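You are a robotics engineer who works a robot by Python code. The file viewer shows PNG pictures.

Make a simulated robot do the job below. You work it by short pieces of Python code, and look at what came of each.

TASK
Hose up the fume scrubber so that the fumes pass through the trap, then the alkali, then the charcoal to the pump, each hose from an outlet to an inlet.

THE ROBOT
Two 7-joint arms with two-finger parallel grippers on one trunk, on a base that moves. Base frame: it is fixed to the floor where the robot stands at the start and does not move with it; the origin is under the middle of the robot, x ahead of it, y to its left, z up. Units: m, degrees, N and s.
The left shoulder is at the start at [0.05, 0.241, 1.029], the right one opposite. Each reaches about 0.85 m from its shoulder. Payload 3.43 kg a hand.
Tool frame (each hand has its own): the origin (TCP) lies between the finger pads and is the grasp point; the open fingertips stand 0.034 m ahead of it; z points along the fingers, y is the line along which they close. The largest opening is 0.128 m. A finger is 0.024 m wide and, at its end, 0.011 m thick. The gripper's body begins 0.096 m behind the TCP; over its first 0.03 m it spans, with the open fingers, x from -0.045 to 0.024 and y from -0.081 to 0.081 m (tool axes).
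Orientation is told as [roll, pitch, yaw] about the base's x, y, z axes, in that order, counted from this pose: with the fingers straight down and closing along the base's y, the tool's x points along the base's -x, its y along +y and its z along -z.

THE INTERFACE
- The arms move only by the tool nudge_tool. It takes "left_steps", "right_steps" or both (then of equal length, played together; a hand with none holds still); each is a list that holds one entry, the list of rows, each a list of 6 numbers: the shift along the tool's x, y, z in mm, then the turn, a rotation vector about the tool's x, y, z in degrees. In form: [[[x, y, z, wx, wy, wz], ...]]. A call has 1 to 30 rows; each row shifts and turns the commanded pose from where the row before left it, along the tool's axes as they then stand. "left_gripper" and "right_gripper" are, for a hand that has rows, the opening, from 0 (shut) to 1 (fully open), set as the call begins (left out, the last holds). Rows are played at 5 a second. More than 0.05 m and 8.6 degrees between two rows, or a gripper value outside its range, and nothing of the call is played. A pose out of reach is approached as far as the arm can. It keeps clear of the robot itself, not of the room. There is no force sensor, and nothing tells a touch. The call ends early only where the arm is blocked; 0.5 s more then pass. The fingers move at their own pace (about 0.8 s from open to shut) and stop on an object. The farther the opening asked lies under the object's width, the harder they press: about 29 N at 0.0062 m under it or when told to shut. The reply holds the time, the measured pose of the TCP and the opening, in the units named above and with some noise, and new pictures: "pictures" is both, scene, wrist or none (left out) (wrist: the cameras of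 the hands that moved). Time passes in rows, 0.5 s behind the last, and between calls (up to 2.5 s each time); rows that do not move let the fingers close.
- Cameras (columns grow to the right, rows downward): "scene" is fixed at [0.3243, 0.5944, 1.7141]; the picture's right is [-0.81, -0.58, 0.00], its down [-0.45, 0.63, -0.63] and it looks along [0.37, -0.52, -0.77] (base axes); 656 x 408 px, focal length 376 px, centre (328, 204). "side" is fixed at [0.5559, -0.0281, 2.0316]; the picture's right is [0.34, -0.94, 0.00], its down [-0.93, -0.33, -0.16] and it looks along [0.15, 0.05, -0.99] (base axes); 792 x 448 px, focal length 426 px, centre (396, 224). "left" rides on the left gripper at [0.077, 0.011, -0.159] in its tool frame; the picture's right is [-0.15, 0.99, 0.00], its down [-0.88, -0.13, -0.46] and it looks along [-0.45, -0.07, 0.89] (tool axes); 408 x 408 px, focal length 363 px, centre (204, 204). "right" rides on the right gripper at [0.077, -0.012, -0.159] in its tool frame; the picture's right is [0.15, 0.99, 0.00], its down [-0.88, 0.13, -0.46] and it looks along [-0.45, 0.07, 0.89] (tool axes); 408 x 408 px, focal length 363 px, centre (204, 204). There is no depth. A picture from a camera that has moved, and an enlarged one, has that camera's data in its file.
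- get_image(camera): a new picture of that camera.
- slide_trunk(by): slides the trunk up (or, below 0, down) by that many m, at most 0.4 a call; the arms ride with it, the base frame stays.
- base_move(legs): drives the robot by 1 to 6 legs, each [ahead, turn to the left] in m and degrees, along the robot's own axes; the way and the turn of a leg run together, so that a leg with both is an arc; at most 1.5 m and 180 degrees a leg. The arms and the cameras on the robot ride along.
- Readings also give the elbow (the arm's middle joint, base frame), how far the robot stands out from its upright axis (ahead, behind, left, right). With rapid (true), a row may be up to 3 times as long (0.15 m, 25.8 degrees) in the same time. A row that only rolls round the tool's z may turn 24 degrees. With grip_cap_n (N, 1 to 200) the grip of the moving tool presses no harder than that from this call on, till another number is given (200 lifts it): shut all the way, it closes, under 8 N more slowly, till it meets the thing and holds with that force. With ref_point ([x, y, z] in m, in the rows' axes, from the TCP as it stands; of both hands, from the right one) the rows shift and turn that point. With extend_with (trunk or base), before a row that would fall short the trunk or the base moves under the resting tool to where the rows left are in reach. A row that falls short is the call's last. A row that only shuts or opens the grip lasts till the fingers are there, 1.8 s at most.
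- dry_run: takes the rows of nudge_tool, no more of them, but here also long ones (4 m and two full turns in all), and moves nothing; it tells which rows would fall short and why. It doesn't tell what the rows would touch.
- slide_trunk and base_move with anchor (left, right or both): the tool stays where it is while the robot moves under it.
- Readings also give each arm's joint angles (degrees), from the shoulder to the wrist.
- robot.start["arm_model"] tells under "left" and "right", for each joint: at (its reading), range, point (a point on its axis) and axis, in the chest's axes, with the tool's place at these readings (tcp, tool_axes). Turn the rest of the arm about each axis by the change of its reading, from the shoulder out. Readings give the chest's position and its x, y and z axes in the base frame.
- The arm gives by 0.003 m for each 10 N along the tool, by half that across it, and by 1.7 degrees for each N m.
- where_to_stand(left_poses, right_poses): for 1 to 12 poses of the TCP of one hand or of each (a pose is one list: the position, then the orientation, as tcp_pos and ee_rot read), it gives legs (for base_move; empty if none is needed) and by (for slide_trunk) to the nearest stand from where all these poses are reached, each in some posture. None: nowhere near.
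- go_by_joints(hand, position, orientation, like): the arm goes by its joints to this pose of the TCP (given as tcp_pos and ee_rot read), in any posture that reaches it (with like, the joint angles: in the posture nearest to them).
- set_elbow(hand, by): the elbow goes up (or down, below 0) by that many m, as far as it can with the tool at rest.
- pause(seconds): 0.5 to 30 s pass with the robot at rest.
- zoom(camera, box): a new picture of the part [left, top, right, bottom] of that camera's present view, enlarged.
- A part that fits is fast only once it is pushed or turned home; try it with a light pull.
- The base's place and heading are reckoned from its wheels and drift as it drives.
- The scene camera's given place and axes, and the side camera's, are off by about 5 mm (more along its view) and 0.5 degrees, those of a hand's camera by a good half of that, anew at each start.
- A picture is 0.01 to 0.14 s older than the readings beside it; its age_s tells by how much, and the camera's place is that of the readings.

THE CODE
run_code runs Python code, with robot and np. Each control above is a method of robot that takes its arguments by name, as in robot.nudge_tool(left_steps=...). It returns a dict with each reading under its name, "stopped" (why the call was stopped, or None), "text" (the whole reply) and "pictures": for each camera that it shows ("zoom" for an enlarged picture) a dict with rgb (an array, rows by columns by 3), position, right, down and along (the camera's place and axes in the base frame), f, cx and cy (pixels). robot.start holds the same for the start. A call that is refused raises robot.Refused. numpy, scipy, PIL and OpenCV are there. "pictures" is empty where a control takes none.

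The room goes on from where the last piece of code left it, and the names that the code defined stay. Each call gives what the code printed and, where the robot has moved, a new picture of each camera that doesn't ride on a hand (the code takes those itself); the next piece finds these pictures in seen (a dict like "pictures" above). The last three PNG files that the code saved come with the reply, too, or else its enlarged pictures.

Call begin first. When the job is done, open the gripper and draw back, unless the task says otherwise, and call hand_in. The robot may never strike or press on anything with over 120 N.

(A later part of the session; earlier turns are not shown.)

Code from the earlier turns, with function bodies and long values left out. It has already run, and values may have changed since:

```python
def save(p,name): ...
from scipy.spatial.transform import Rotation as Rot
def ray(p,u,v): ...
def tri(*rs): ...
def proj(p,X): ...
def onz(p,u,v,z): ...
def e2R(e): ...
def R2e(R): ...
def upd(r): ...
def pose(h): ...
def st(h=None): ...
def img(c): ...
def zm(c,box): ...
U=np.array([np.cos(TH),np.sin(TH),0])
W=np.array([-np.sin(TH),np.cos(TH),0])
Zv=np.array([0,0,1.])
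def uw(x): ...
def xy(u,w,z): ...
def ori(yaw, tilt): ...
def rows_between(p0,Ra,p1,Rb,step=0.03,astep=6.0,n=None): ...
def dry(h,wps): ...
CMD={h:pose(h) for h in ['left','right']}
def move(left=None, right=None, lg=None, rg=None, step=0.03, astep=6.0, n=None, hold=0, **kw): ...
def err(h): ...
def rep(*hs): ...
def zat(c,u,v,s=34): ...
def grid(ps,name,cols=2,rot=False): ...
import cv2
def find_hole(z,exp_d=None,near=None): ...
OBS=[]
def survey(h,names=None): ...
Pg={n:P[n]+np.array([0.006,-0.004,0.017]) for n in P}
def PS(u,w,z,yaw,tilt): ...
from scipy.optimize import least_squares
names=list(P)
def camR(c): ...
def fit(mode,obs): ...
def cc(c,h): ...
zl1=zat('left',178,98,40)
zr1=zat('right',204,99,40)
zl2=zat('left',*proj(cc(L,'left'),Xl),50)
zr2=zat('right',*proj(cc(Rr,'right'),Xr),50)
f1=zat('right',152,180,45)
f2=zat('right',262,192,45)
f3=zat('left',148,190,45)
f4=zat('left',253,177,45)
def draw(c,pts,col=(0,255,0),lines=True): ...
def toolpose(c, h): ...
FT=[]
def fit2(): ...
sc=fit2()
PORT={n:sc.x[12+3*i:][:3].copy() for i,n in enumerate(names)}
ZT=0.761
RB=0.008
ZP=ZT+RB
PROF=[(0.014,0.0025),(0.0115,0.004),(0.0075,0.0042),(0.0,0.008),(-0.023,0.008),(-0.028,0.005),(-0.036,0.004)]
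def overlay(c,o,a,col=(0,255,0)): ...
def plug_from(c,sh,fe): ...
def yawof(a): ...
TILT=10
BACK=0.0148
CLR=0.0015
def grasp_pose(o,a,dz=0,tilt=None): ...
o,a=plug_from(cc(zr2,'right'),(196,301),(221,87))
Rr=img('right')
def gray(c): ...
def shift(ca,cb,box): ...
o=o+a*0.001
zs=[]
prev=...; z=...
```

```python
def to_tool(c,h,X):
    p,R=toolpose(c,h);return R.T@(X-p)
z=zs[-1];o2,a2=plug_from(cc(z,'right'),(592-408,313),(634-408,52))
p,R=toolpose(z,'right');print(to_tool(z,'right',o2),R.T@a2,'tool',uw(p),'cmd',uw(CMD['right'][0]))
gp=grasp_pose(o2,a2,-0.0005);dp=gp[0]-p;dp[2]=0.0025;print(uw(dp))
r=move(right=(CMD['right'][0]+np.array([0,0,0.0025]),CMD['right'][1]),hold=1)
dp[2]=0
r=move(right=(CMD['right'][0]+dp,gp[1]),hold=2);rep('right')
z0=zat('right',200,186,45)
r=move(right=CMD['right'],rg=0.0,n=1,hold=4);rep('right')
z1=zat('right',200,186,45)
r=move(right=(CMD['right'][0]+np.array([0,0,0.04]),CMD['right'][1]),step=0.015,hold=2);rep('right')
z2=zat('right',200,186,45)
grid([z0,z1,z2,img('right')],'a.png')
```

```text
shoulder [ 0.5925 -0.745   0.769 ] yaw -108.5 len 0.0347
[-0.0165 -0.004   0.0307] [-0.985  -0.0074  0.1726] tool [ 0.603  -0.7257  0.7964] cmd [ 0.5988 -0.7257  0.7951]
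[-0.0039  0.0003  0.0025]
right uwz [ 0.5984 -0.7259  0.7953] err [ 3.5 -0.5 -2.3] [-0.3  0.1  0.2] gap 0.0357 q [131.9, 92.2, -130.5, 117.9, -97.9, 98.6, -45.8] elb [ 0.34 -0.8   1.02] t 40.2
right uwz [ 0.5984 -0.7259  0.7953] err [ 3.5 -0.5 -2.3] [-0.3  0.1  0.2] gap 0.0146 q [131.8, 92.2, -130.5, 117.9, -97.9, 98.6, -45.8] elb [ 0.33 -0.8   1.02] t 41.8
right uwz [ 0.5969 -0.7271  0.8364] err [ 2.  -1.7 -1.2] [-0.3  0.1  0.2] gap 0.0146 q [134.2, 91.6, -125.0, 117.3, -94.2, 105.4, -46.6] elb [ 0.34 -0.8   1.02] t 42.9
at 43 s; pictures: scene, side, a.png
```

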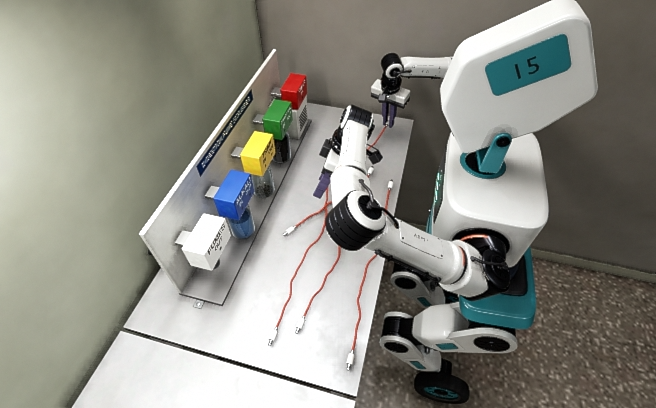

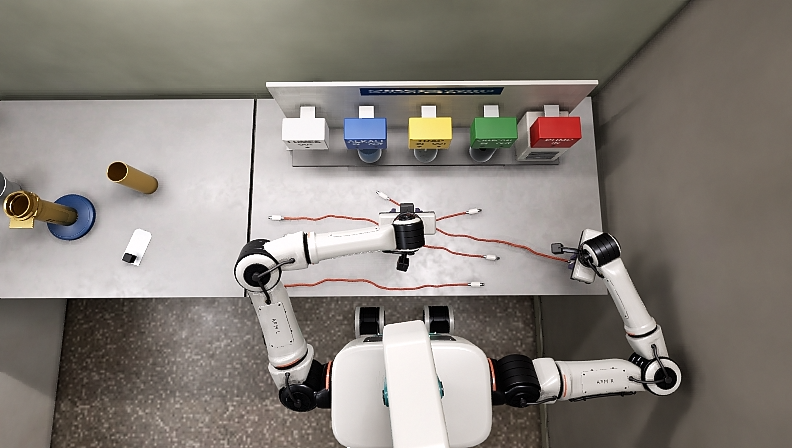

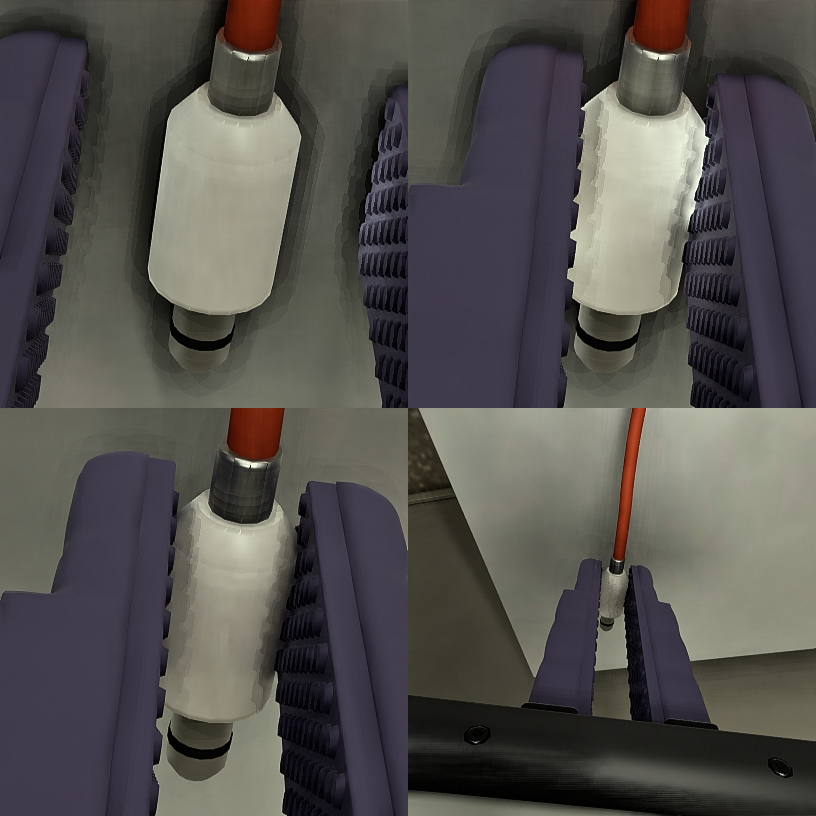

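```python
o3,a3=plug_from(cc(z0,'right'),(210,314),(250,53))
HELD={}
HELD['right']=(to_tool(z0,'right',o3),toolpose(z0,'right')[1].T@a3);print(HELD)
RY=-0.56
NV=Rot.from_euler('z',RY,degrees=True).as_matrix()@U;WV=np.cross(Zv,NV)
def port_pose(h,n,gap,off=(0,0)):
    # gap: distance of the plug's shoulder from the port face
    R=ori(RY,TILT);return PORT[n]-NV*gap+WV*off[0]+Zv*off[1]-R@HELD[h][0],R
dry('left',[PS(0.80,-0.33,0.97,-55,45)])
r=move(right=PS(0.70,-0.68,0.93,-70,10),step=0.025);rep('right')
r=move(right=port_pose('right','P_in',0.05),step=0.025,hold=2);rep('right')
r=move(left=PS(0.80,-0.33,0.97,-55,45),lg=1.0,hold=2);rep('left')
L=img('left');Rr=img('right')
zl=cc(zat('left',*proj(cc(L,'left'),PORT['P_in']-NV*0.03),40),'left')
zr=cc(zat('right',200,220,60),'right')
grid([L,Rr,zl,zr],'a.png',rot=True)
```

```text
shoulder [ 0.5917 -0.7462  0.769 ] yaw -108.0 len 0.035
{'right': (array([-0.017 ,  0.0004,  0.0325]), array([-0.9846,  0.0099,  0.1746]))}
left 3 every row is in reach
right uwz [ 0.7019 -0.6805  0.9302] err [ 1.9 -0.5  0.2] [-0.2  0.2  0.2] gap 0.0146 q [127.1, 69.6, -111.0, 100.9, -85.1, 102.8, -81.6] elb [ 0.42 -0.77  1.1 ] t 44.8
right uwz [ 0.8383 -0.6536  0.9554] err [2.9 0.1 0.5] [ 0.  -0.3  0.2] gap 0.0146 q [118.3, 50.5, -106.7, 68.4, -78.7, 91.9, -162.9] elb [ 0.52 -0.72  1.12] t 47.9
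left uwz [ 0.8004 -0.3296  0.9704] err [0.4 0.4 0.4] [ 0.  -0.2  0.2] gap 0.1281 q [107.4, 22.1, -91.7, 95.6, -90.6, 51.0, -155.7] elb [0.6  0.09 1.12] t 50.7
at 51 s; pictures: scene, side, a.png
```

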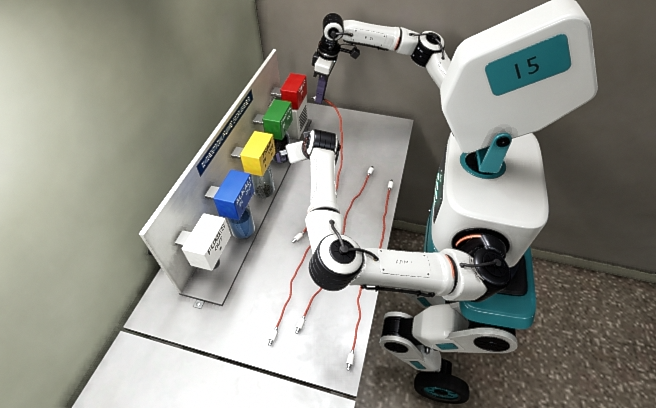

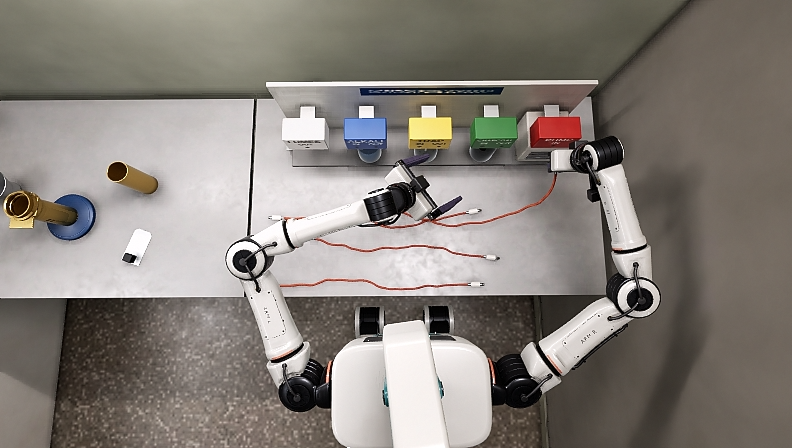

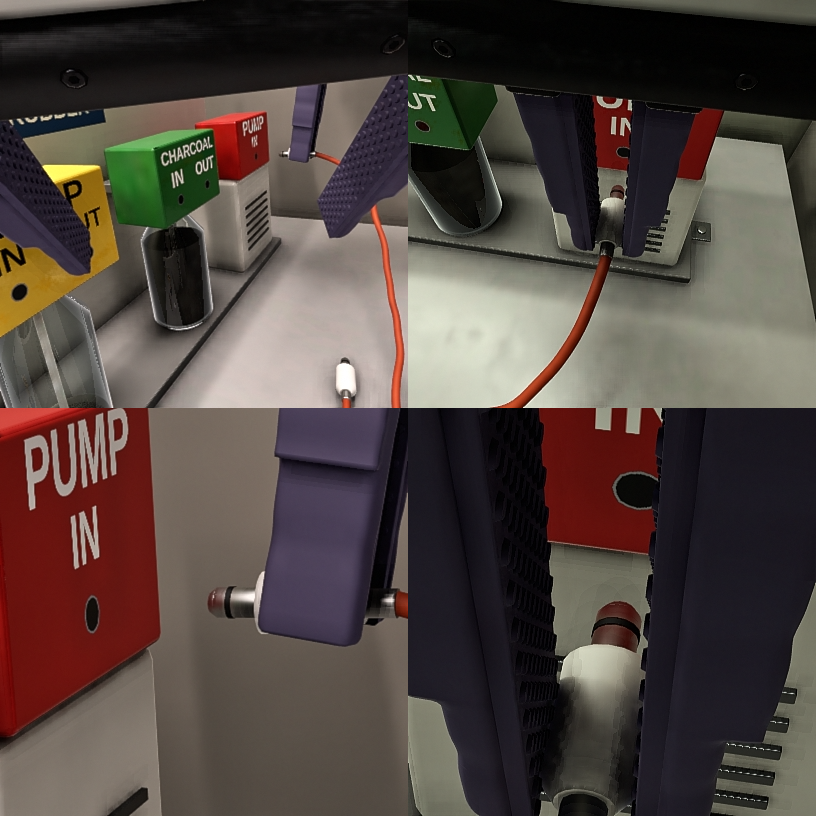

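```python
r=move(right=port_pose('right','P_in',0.021),step=0.01,hold=3);rep('right')
def views(n,hs=('left','right'),back=0.008,s=34):
    out=[]
    for h in hs:
        c=cc(img(h),h);out.append(cc(zat(h,*proj(c,PORT[n]-NV*back),s),h))
    return out
def bright(c,g=0.7):
    d=dict(c);d['rgb']=np.clip(255*(np.asarray(c['rgb'])/255.)**g,0,255).astype('uint8');return d
def big(ps,name,k=2,cols=2):
    grid([cv2.resize(np.asarray(p['rgb']).astype('uint8'),None,fx=k,fy=k,interpolation=cv2.INTER_CUBIC) for p in ps],name,cols=cols)
zl,zr=views('P_in')
print(find_hole(zl),find_hole(zr),proj(zl,PORT['P_in']),proj(zr,PORT['P_in']))
p,R=toolpose(img('right'),'right');o=p+R@HELD['right'][0];a=R@HELD['right'][1];print(uw(o),uw(PORT['P_in']))
big([bright(zl),bright(zr)],'a.png');big([overlay(bright(zl),o,a),overlay(bright(zr),o,a)],'b.png')
```

```text
right uwz [ 0.8663 -0.6555  0.9553] err [ 1.8 -1.5  0.4] [ 0.1 -0.3 -0.3] gap 0.0146 q [115.6, 44.9, -106.0, 58.0, -78.4, 91.5, -168.0] elb [ 0.54 -0.7   1.12] t 52.0
None (np.float64(109.28372995514727), 176.4364471435547, 310.1189880371094, 54.14518737792969) [238.3281 202.4936] [195.5442 266.7931]
[ 0.8899 -0.6537  0.9272] [ 0.9078 -0.654   0.9258]
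at 52 s; pictures: scene, side, a.png, b.png
```

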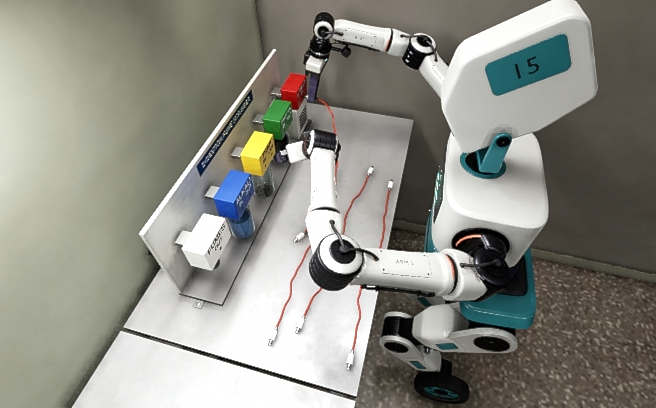

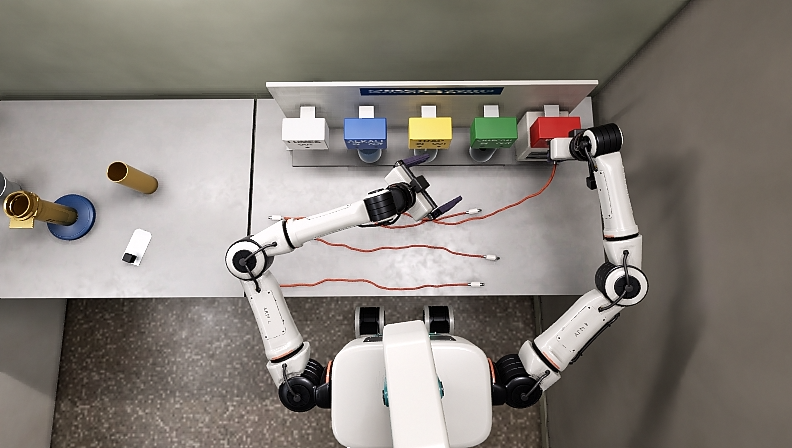

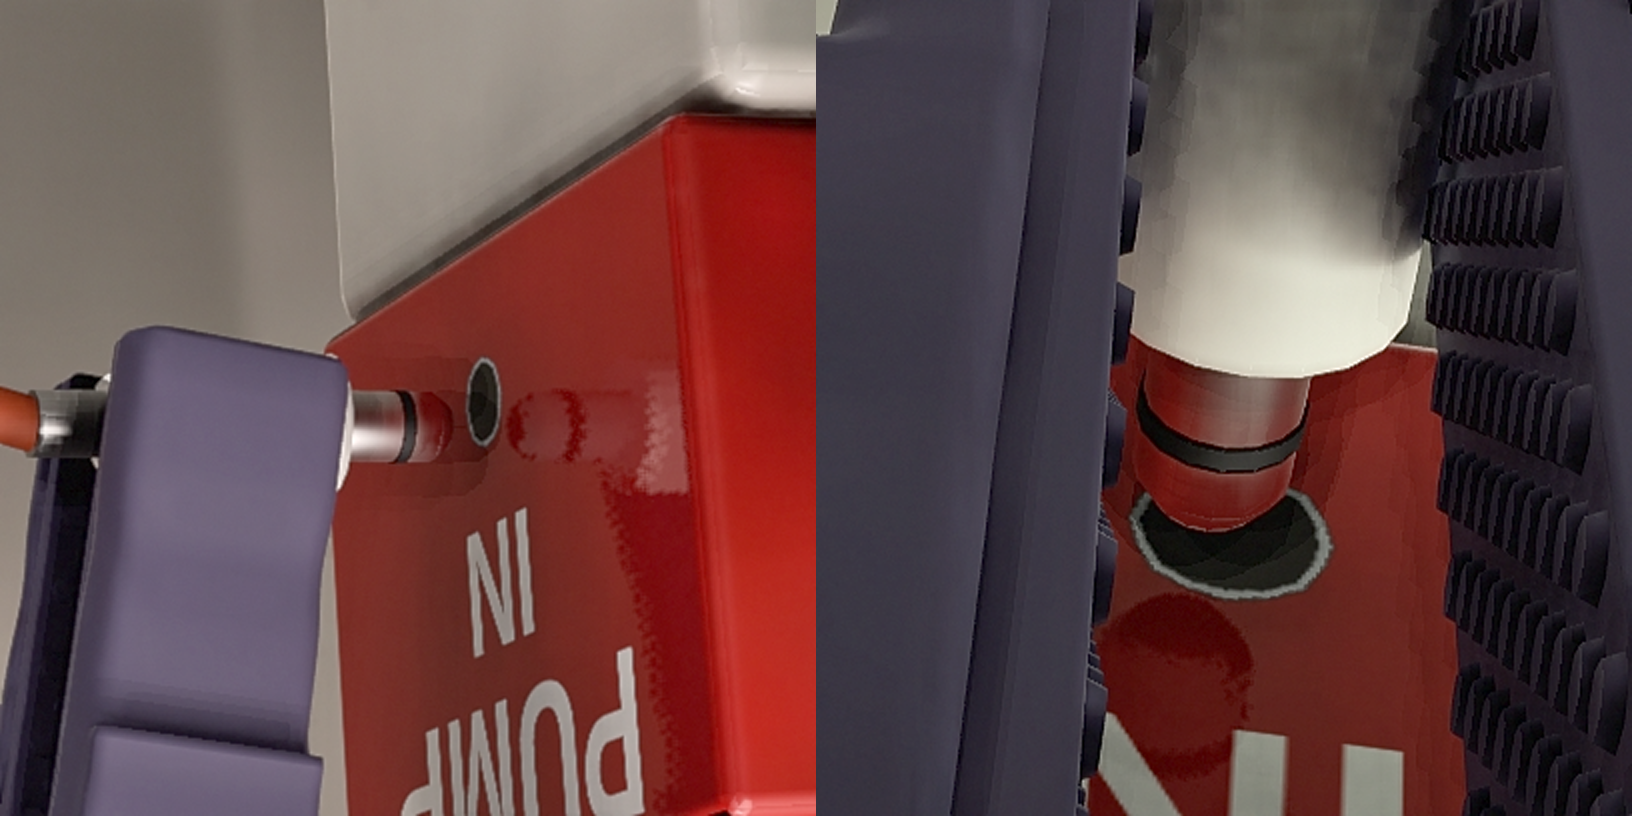

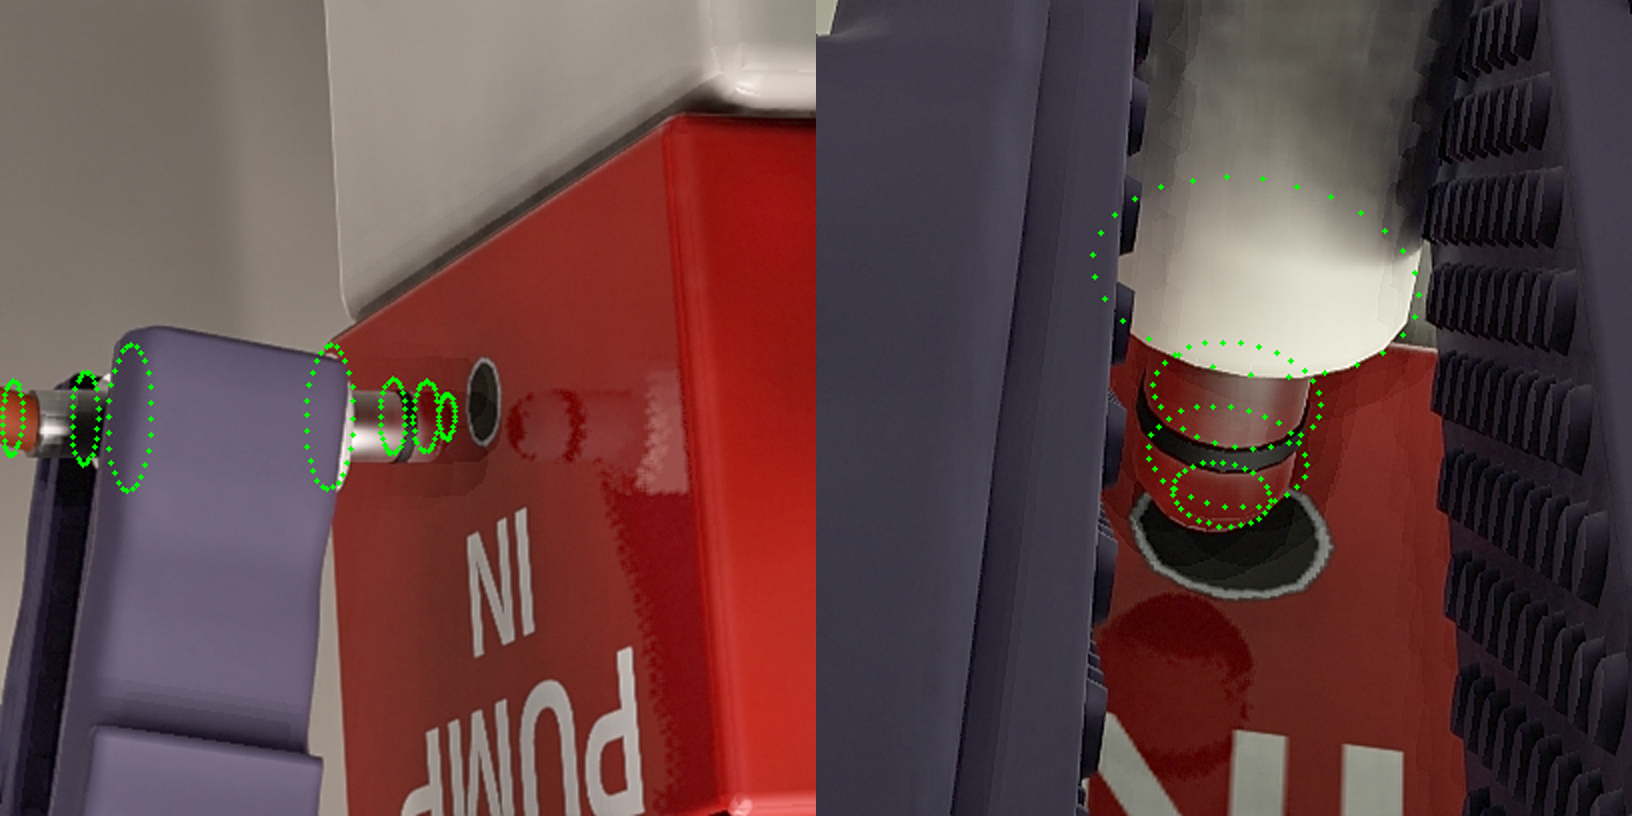

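```python
def nw(d): return np.array([d@NV,d@WV,d[2]])
def offs(za,zb,pa,pb,oa,ob,k=2):
    f=lambda q:(q[0]/k,q[1]/k)
    Xp,e1=tri(ray(za,*f(pa)),ray(zb,*f(pb)));Xo,e2=tri(ray(za,*f(oa)),ray(zb,*f(ob)))
    print('port',uw(Xp),e1,'oring',uw(Xo),e2,'oring-port mm',nw(Xo-Xp)*1000);return Xp,Xo
Xp,Xo=offs(zl,zr,(484,402),(415,542),(400,426.5),(407,413.5))
print('oring in tool',to_tool(zat('right',200,200),'right',Xo))
d=nw(Xo-Xp)
def rel(h,dn=0,dw=0,dz=0,**kw):
    kw.setdefault('hold',2)
    return move(**{h:(CMD[h][0]+(NV*dn+WV*dw+Zv*dz)/1000,CMD[h][1])},**kw)
r=rel('right',2,-d[1]*1000,-d[2]*1000,n=2);rep('right')
zl,zr=views('P_in');big([bright(zl),bright(zr)],'a.png')
```

```text
port [ 0.9082 -0.6527  0.9258] [0.0, 0.0] oring [ 0.8983 -0.6543  0.9281] [0.0002, 0.0002] oring-port mm [-9.8898 -1.6715  2.3085]
oring in tool [-0.0253 -0.0001  0.0331]
right uwz [ 0.8686 -0.653   0.9514] err [ 2.2 -0.7 -1.2] [ 0.1 -0.3 -0.3] gap 0.0146 q [115.2, 44.5, -105.9, 57.7, -78.4, 91.2, -167.9] elb [ 0.54 -0.69  1.12] t 53.1
at 53 s; pictures: scene, side, a.png
```

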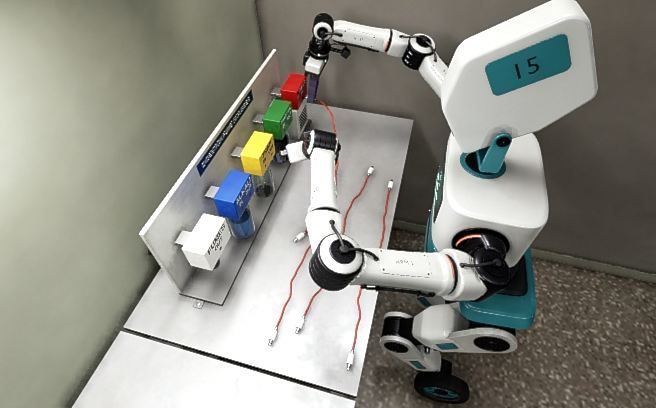

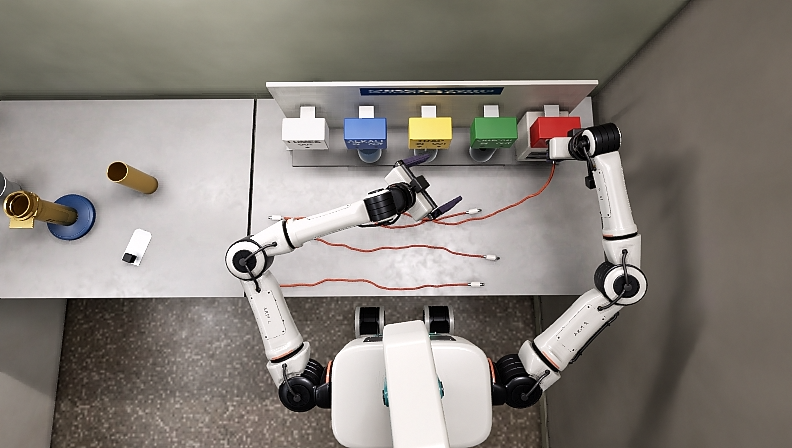

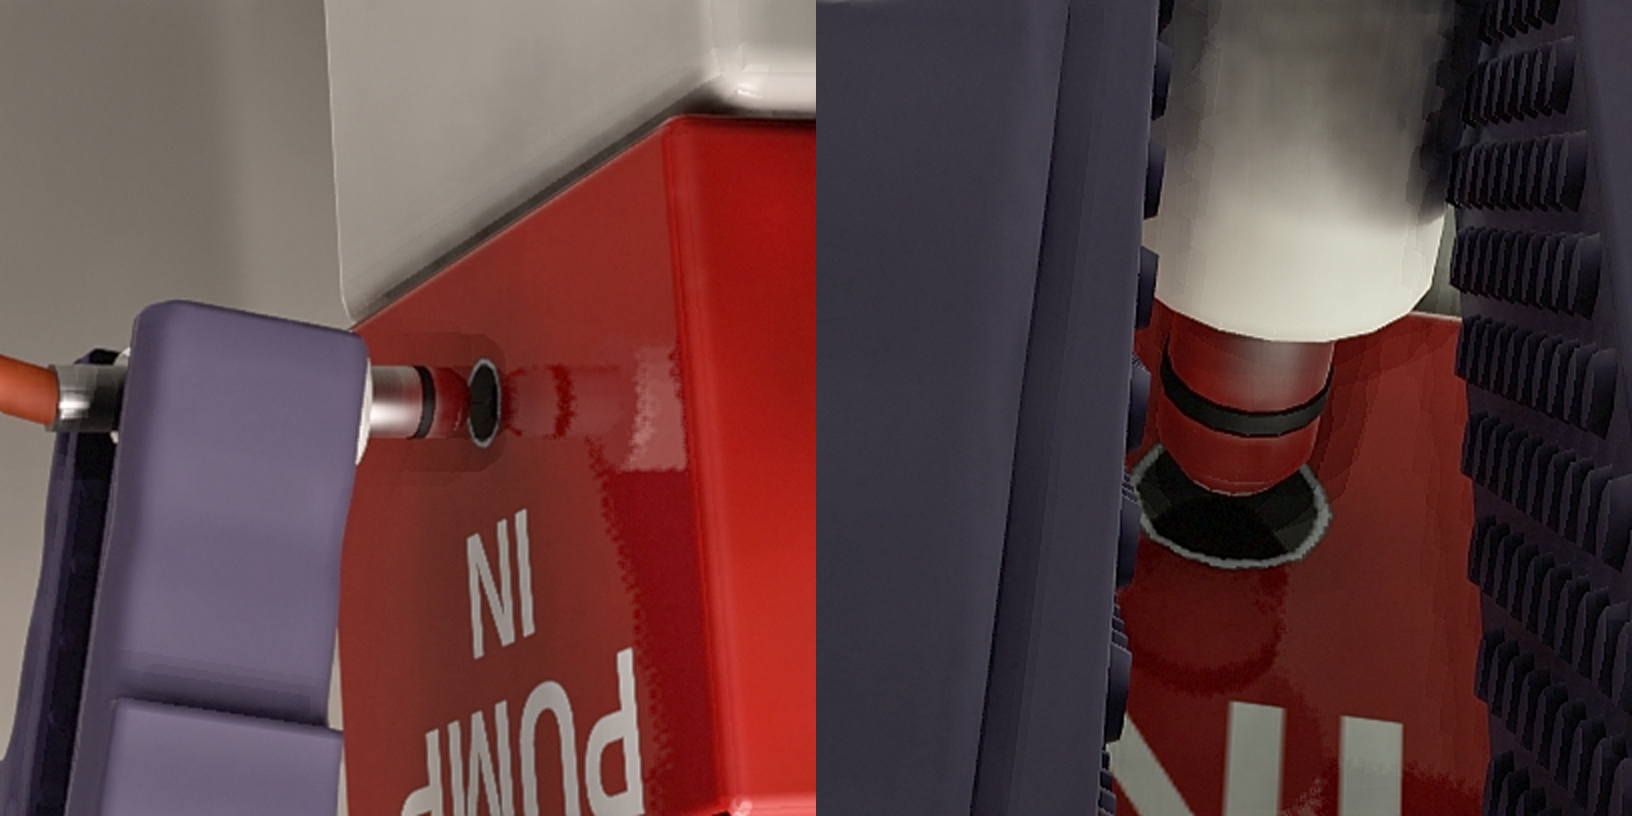

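```python
Xp,Xo=offs(zl,zr,(484,402),(415,511),(420,402),(431,375.5));d=nw(Xo-Xp)
r=rel('right',8,-d[1]*1000,-d[2]*1000,n=5);rep('right')
v1=views('P_in')
r=rel('right',8,n=5);rep('right')
v2=views('P_in')
grid([bright(x) for x in v1+v2],'a.png')
```

```text
port [ 0.9078 -0.6525  0.9252] [0.0007, 0.0007] oring [ 0.8997 -0.6527  0.9249] [0.0011, 0.0011] oring-port mm [-8.0457 -0.2843 -0.3261]
right uwz [ 0.8752 -0.6528  0.9523] err [ 0.8 -0.7 -0.6] [ 0.2  0.1 -0.2] gap 0.0146 q [114.4, 42.5, -105.8, 54.1, -78.2, 91.6, -169.3] elb [ 0.54 -0.69  1.12] t 54.5
right uwz [ 0.881  -0.6543  0.9529] err [-1.5 -2.1 -0. ] [ 0.2  0.7 -0.2] gap 0.0146 q [113.6, 40.4, -105.6, 50.1, -77.9, 92.3, -171.2] elb [ 0.55 -0.68  1.12] t 56.0
at 56 s; pictures: scene, side, a.png
```

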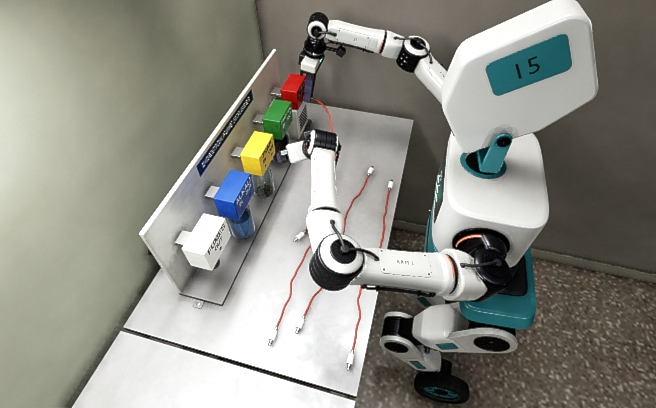

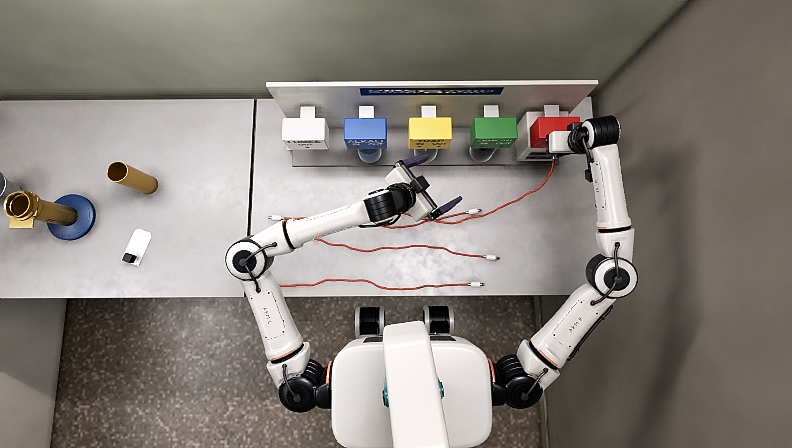

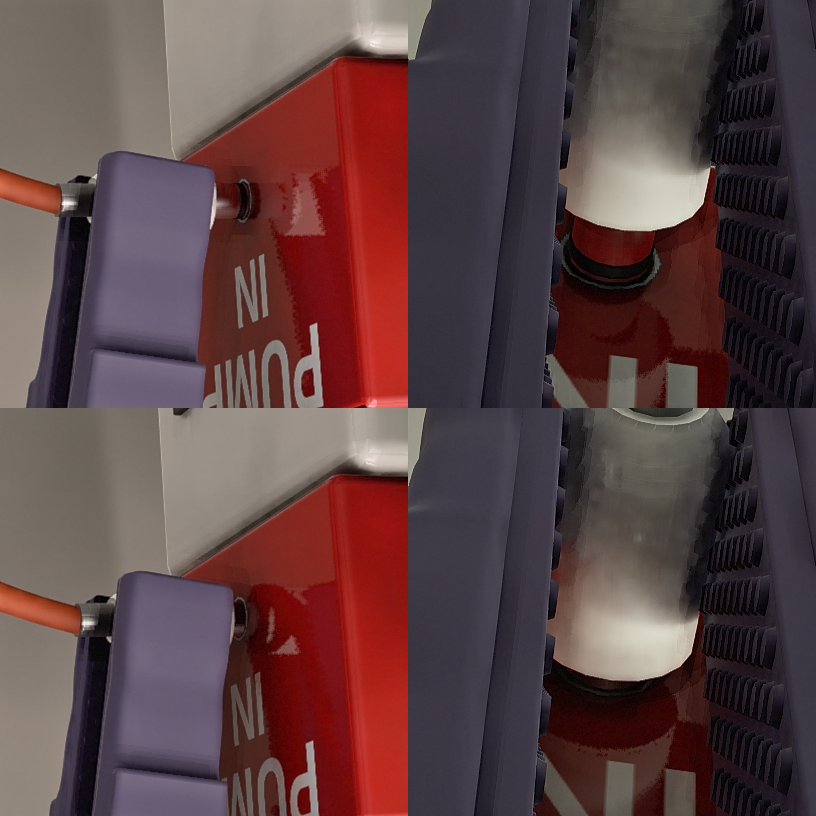

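```python
r=rel('right',4,n=4);rep('right');print(r['text'][-400:])
v3=views('P_in')
big([bright(x) for x in v3],'a.png')
```

```text
right uwz [ 0.886  -0.6548  0.9525] err [-0.4 -2.6 -0.4] [-0.   0.4 -0.3] gap 0.0146 q [113.2, 39.6, -105.5, 48.6, -77.9, 92.1, -172.0] elb [ 0.56 -0.67  1.12] t 57.3
.6, -105.5, 48.6, -77.9, 92.1, -172.0]
right_elbow: [0.7547, -0.4356, 1.1176]
right joints allow a turn about the tool's z of: [350.0, 0.0]
trunk travel left (down, up): [-0.197, 0.204]
robot x, y, heading: [0.3437, -0.1391, 20.6]
stands out: [0.642, 0.28, 0.395, 0.489]
chest position: [0.3405, -0.1389, 1.0264]
chest axes: [[0.9377, 0.3474, 0.0009], [-0.3474, 0.9377, 0.0], [-0.0008, -0.0003, 1.0]]
at 57 s; pictures: scene, side, a.png
```

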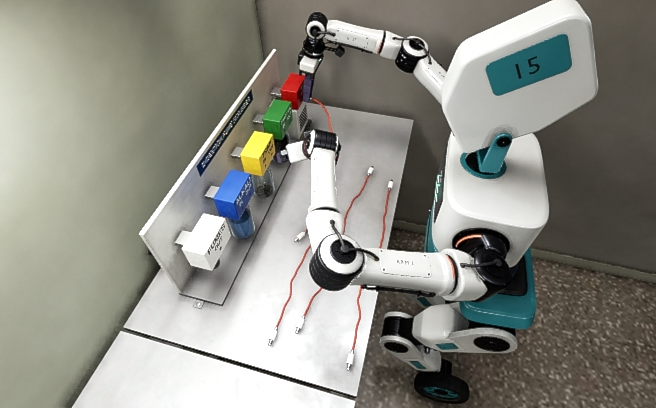

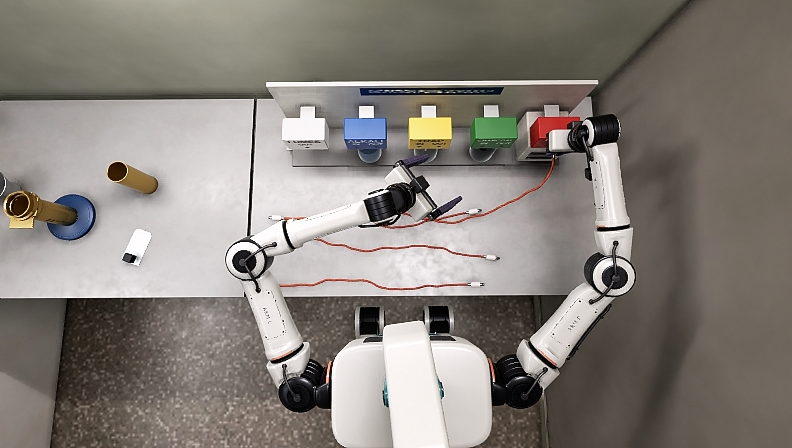

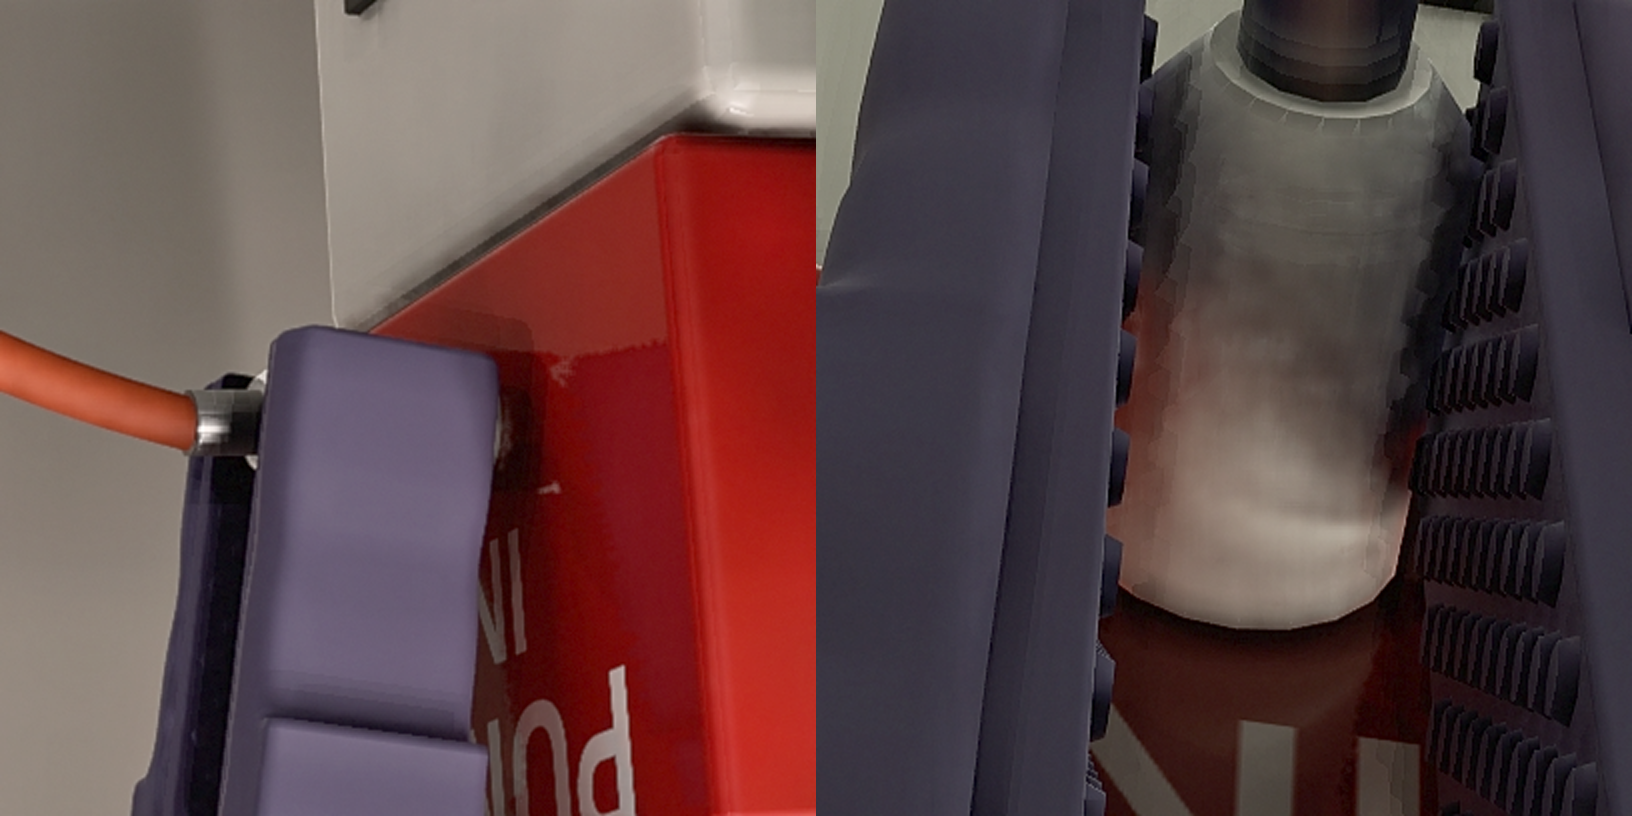

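```python
def gapview(): return zat('left',*proj(cc(img('left'),'left'),PORT['P_in']-NV*0.008),34)
def relshift(a,b,pbox,fbox): return np.round(shift(a,b,pbox)-shift(a,b,fbox),1)
g0=v3[0];seq=[]
for dn in (1.5,-3,-2,-1):
    r=rel('right',dn,n=2);g=gapview();seq.append(g)
    print(dn,'ferrule vs block px',relshift(g0,g,(70,185,125,235),(300,40,370,100)),'finger',relshift(g0,g,(130,150,200,190),(300,40,370,100)),np.round(err('right')[0],1),np.round(err('right')[1],1))
grid([bright(x) for x in seq],'a.png')
```

```text
1.5 ferrule vs block px [2.5 0.5] finger [2.3 0.2] [-1.4 -2.5 -0.3] [ 0.1  0.7 -0.3]
-3 ferrule vs block px [ 2.2 -0.2] finger [ 2.3 -0.5] [ 1.6 -2.5 -0.4] [ 0.1  0.5 -0.1]
-2 ferrule vs block px [ 1.8 -1.3] finger [ 2.  -1.1] [ 3.4 -2.5 -0.6] [-0.   0.2 -0.1]
-1 ferrule vs block px [ 1.8 -1.3] finger [ 2.2 -1.3] [ 4.4 -2.5 -0.6] [-0.   0.1 -0.1]
at 61 s; pictures: scene, side, a.png
```

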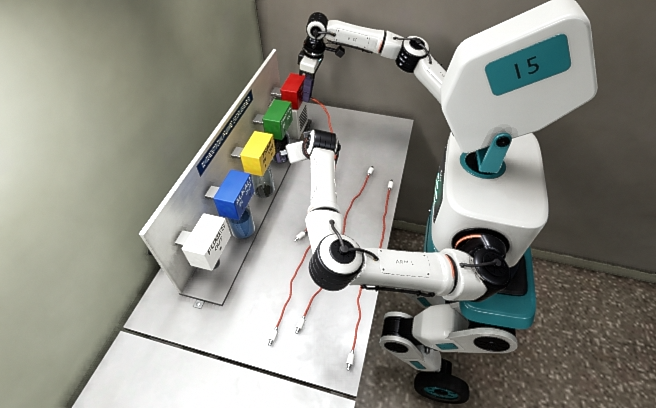

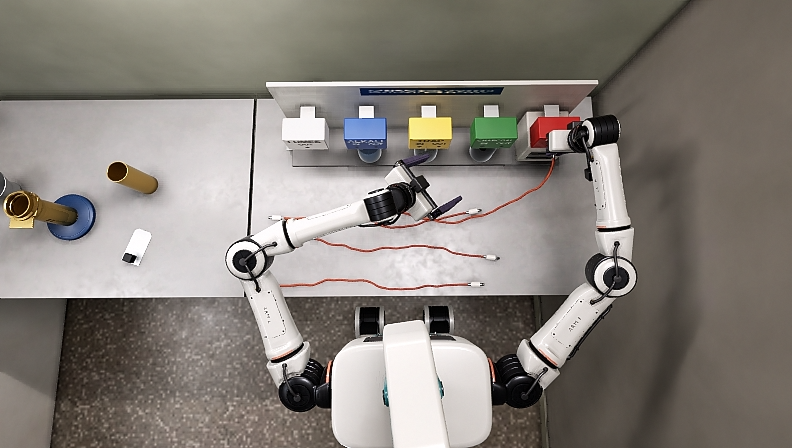

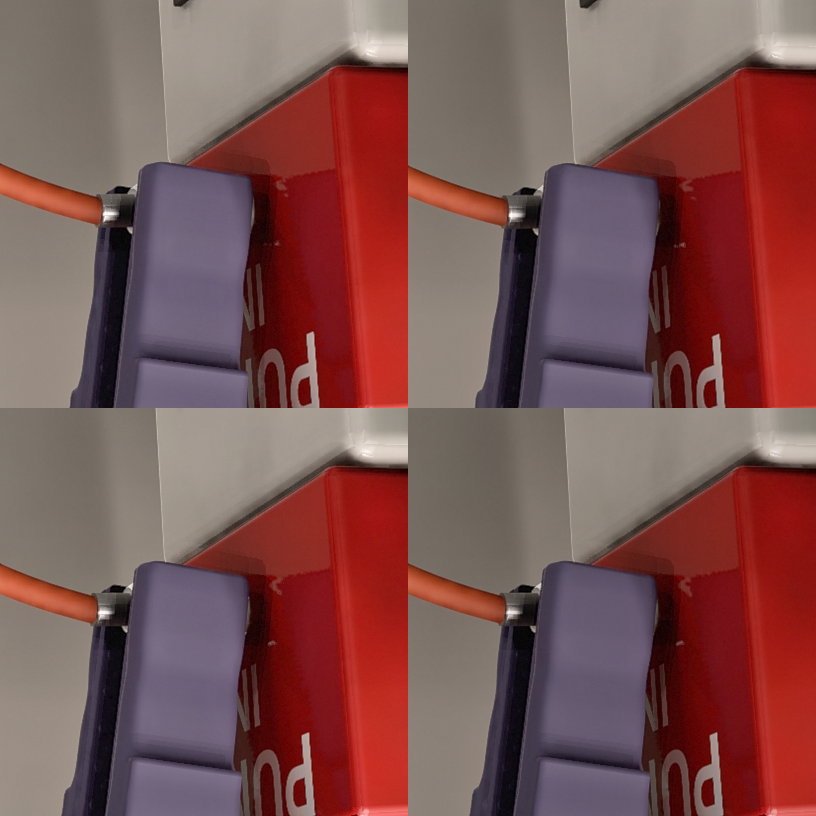

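```python
r=rel('right',2.5,n=2)
r=move(right=CMD['right'],rg=0.28,n=1,hold=3)
r=rel('right',-12,0,35,step=0.012)
g=gapview()
r=move(right=PS(0.78,-0.58,1.0,0,10),left=PS(0.74,-0.12,0.92,60,10),lg=0.3,hold=2);rep()
L=img('left');grid([bright(g),L],'a.png')
save(zm('side',[340,150,600,297]),'b.png')
```

```text
left uwz [ 0.7417 -0.1182  0.92  ] err [1.7 1.8 0. ] [0.  0.3 0.1] gap 0.0388 q [118.9, 26.0, -105.0, 94.6, -72.4, 92.2, -55.5] elb [0.58 0.11 1.16] t 69.4
right uwz [ 0.7819 -0.5806  0.9993] err [ 1.9 -0.6 -0.7] [-0.  -0.4 -0.1] gap 0.0356 q [126.1, 52.2, -104.7, 85.9, -74.9, 97.0, -147.5] elb [ 0.49 -0.72  1.14] t 69.4
at 69 s; pictures: scene, side, a.png, b.png
```

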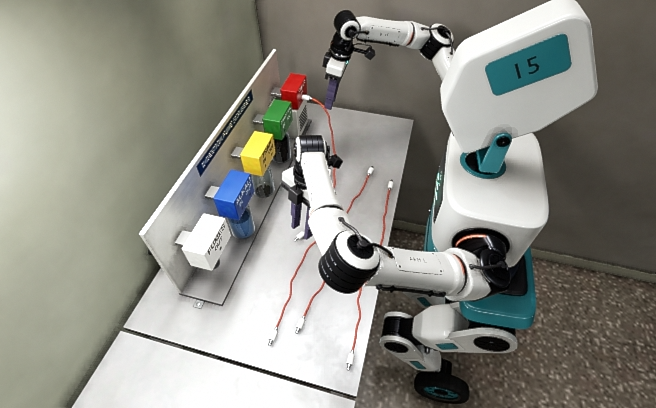

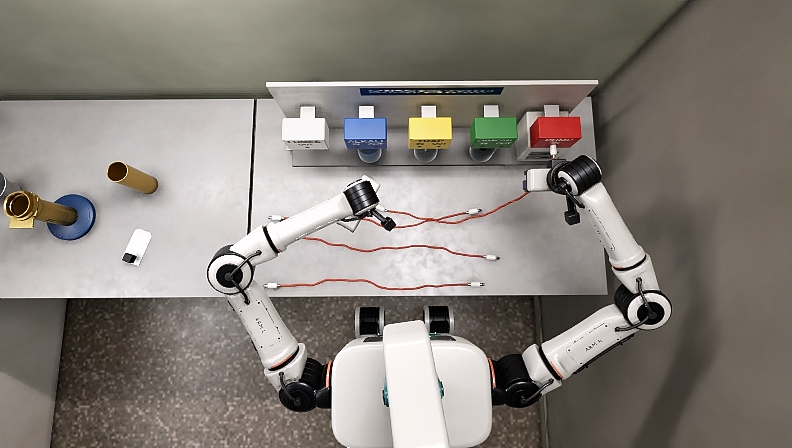

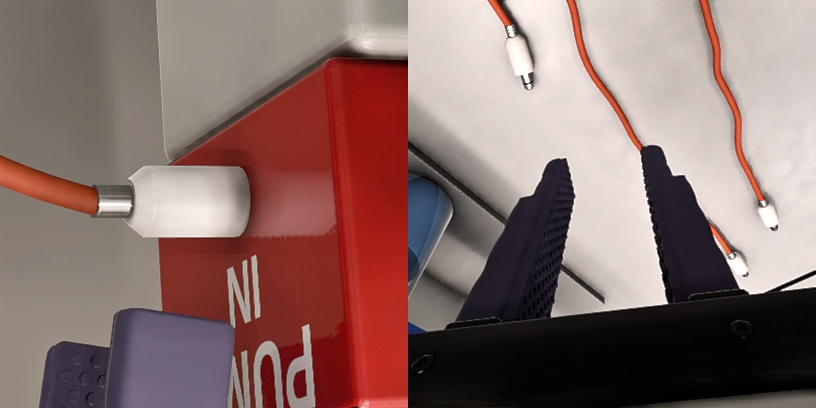

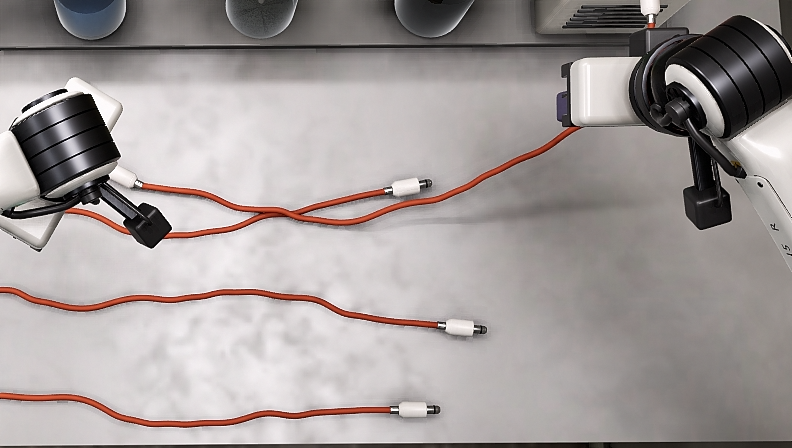

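```python
Lc=cc(L,'left');o,a=plug_from(Lc,(524-408,73),(510-408,27))
r=move(left=PS(0.70,0.12,0.98,20,10),right=PS(0.76,-0.33,0.98,20,10));rep()
r=upd(robot.set_elbow(hand='right',by=0.08));rep('right')
dry('right',[grasp_pose(o,a,0.06),grasp_pose(o,a,0)])
print(r['text'])
```

```text
shoulder [ 0.7803 -0.1668  0.769 ] yaw 62.6 len 0.0316
left uwz [0.7011 0.1215 0.9796] err [ 1.1  1.5 -0.4] [ 0.5 -0.1 -0.1] gap 0.0388 q [128.6, 67.7, -102.4, 104.5, -78.3, 103.1, -123.6] elb [0.43 0.27 1.11] t 71.7
right uwz [ 0.7581 -0.3294  0.9784] err [-1.9  0.6 -1.6] [ 0.1 -0.2  0. ] gap 0.0356 q [121.3, 24.6, -99.0, 89.3, -68.9, 87.6, -136.3] elb [ 0.57 -0.6   1.18] t 71.7
right uwz [ 0.7583 -0.3295  0.9786] err [-1.7  0.5 -1.4] [ 0.  -0.3  0.1] gap 0.0356 q [141.0, 16.8, -127.0, 89.2, -46.1, 70.3, -147.7] elb [ 0.52 -0.56  1.25] t 72.9
right 3 right hand would fall short: row 2, 3 (row 2: joint 7 at its end (1 is at the shoulder); short by 0.004 m and 1.0 degrees; another posture of the arm reaches the last pose; with extend_with the robot looks for a place from which the rows are in reach)
t: 72.9
left_tcp_pos: [0.6151, 0.3579, 0.9793]
left_ee_rot: [-0.2, -10.0, 40.5]
left_finger_gap: 0.0388
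left_joint angles: [128.7, 67.3, -102.4, 104.4, -78.3, 103.4, -123.4]
left_elbow: [0.3085, 0.4019, 1.1096]
right_tcp_pos: [0.8256, -0.0445, 0.9786]
right_ee_rot: [0.0, -10.3, 40.3]
right_finger_gap: 0.0356
right_joint angles: [141.0, 16.8, -127.0, 89.2, -46.1, 70.3, -147.7]
right_elbow: [0.6815, -0.3485, 1.2525]
trunk travel left (down, up): [-0.197, 0.204]
robot x, y, heading: [0.3437, -0.139, 20.6]
stands out: [0.517, 0.28, 0.585, 0.386]
chest position: [0.3408, -0.1384, 1.0264]
chest axes: [[0.9377, 0.3474, 0.0], [-0.3474, 0.9377, -0.0001], [-0.0001, 0.0001, 1.0]]
at 73 s; pictures: scene, side
```

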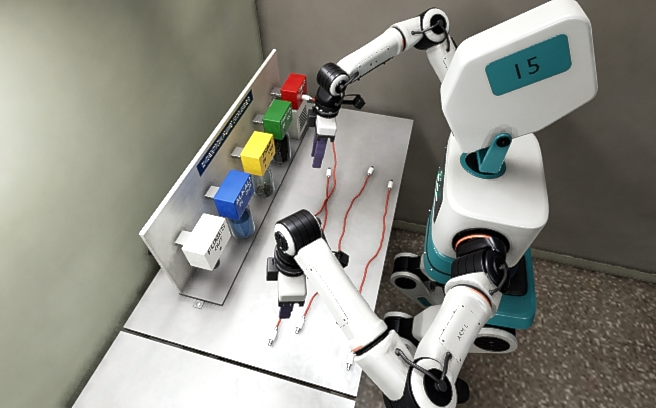

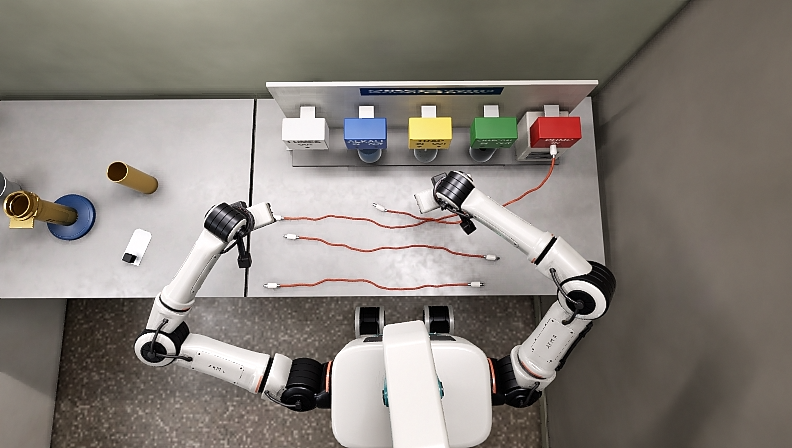

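```python
r=upd(robot.set_elbow(hand='right',by=-0.12));rep('right')
dry('right',[grasp_pose(o,a,0.06),grasp_pose(o,a,0),PS(0.78,-0.35,0.9,30,10),PS(0.885,-0.515,0.953,0,10)])
r=move(right=grasp_pose(o,a,0.09));rep('right')
if not r['stopped']:
    r=move(right=grasp_pose(o,a,0.025),hold=2);rep('right')
def look(h,X,s=55):
    c=img(h);z=cc(zat(h,*proj(cc(c,h),X),s),h);return c,z
c,z=look('right',o-a*0.01);big([c,overlay(z,o,a)],'a.png')
```

```text
right uwz [ 0.758  -0.3303  0.9795] err [-2.  -0.3 -0.5] [ 0.  -0.3  0.2] gap 0.0356 q [112.0, 25.1, -86.2, 89.4, -77.4, 95.9, -133.9] elb [ 0.59 -0.61  1.14] t 74.5
right 7 right hand would fall short: row 3 (row 3: joint 7 at its end (1 is at the shoulder); short by 0.04 m and 1.0 degrees; another posture of the arm reaches the last pose; with extend_with the robot looks for a place from which the rows are in reach)
right uwz [ 0.7724 -0.1876  0.8865] err [ 1.7 -2.4 -1.6] [ 0.5 -0.4  0.9] gap 0.0356 q [90.1, 2.7, -72.4, 73.1, -96.9, 96.5, -172.4] elb [ 0.63 -0.48  1.03] t 77.4
right uwz [ 0.7712 -0.1844  0.8764] err [ 0.4  0.8 53.3] [ 0.6 -0.3  0.3] gap 0.0356 q [96.3, 3.9, -82.8, 73.3, -87.9, 88.9, -172.4] elb [ 0.63 -0.49  1.06] t 78.2
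at 78 s; pictures: scene, side, a.png
```

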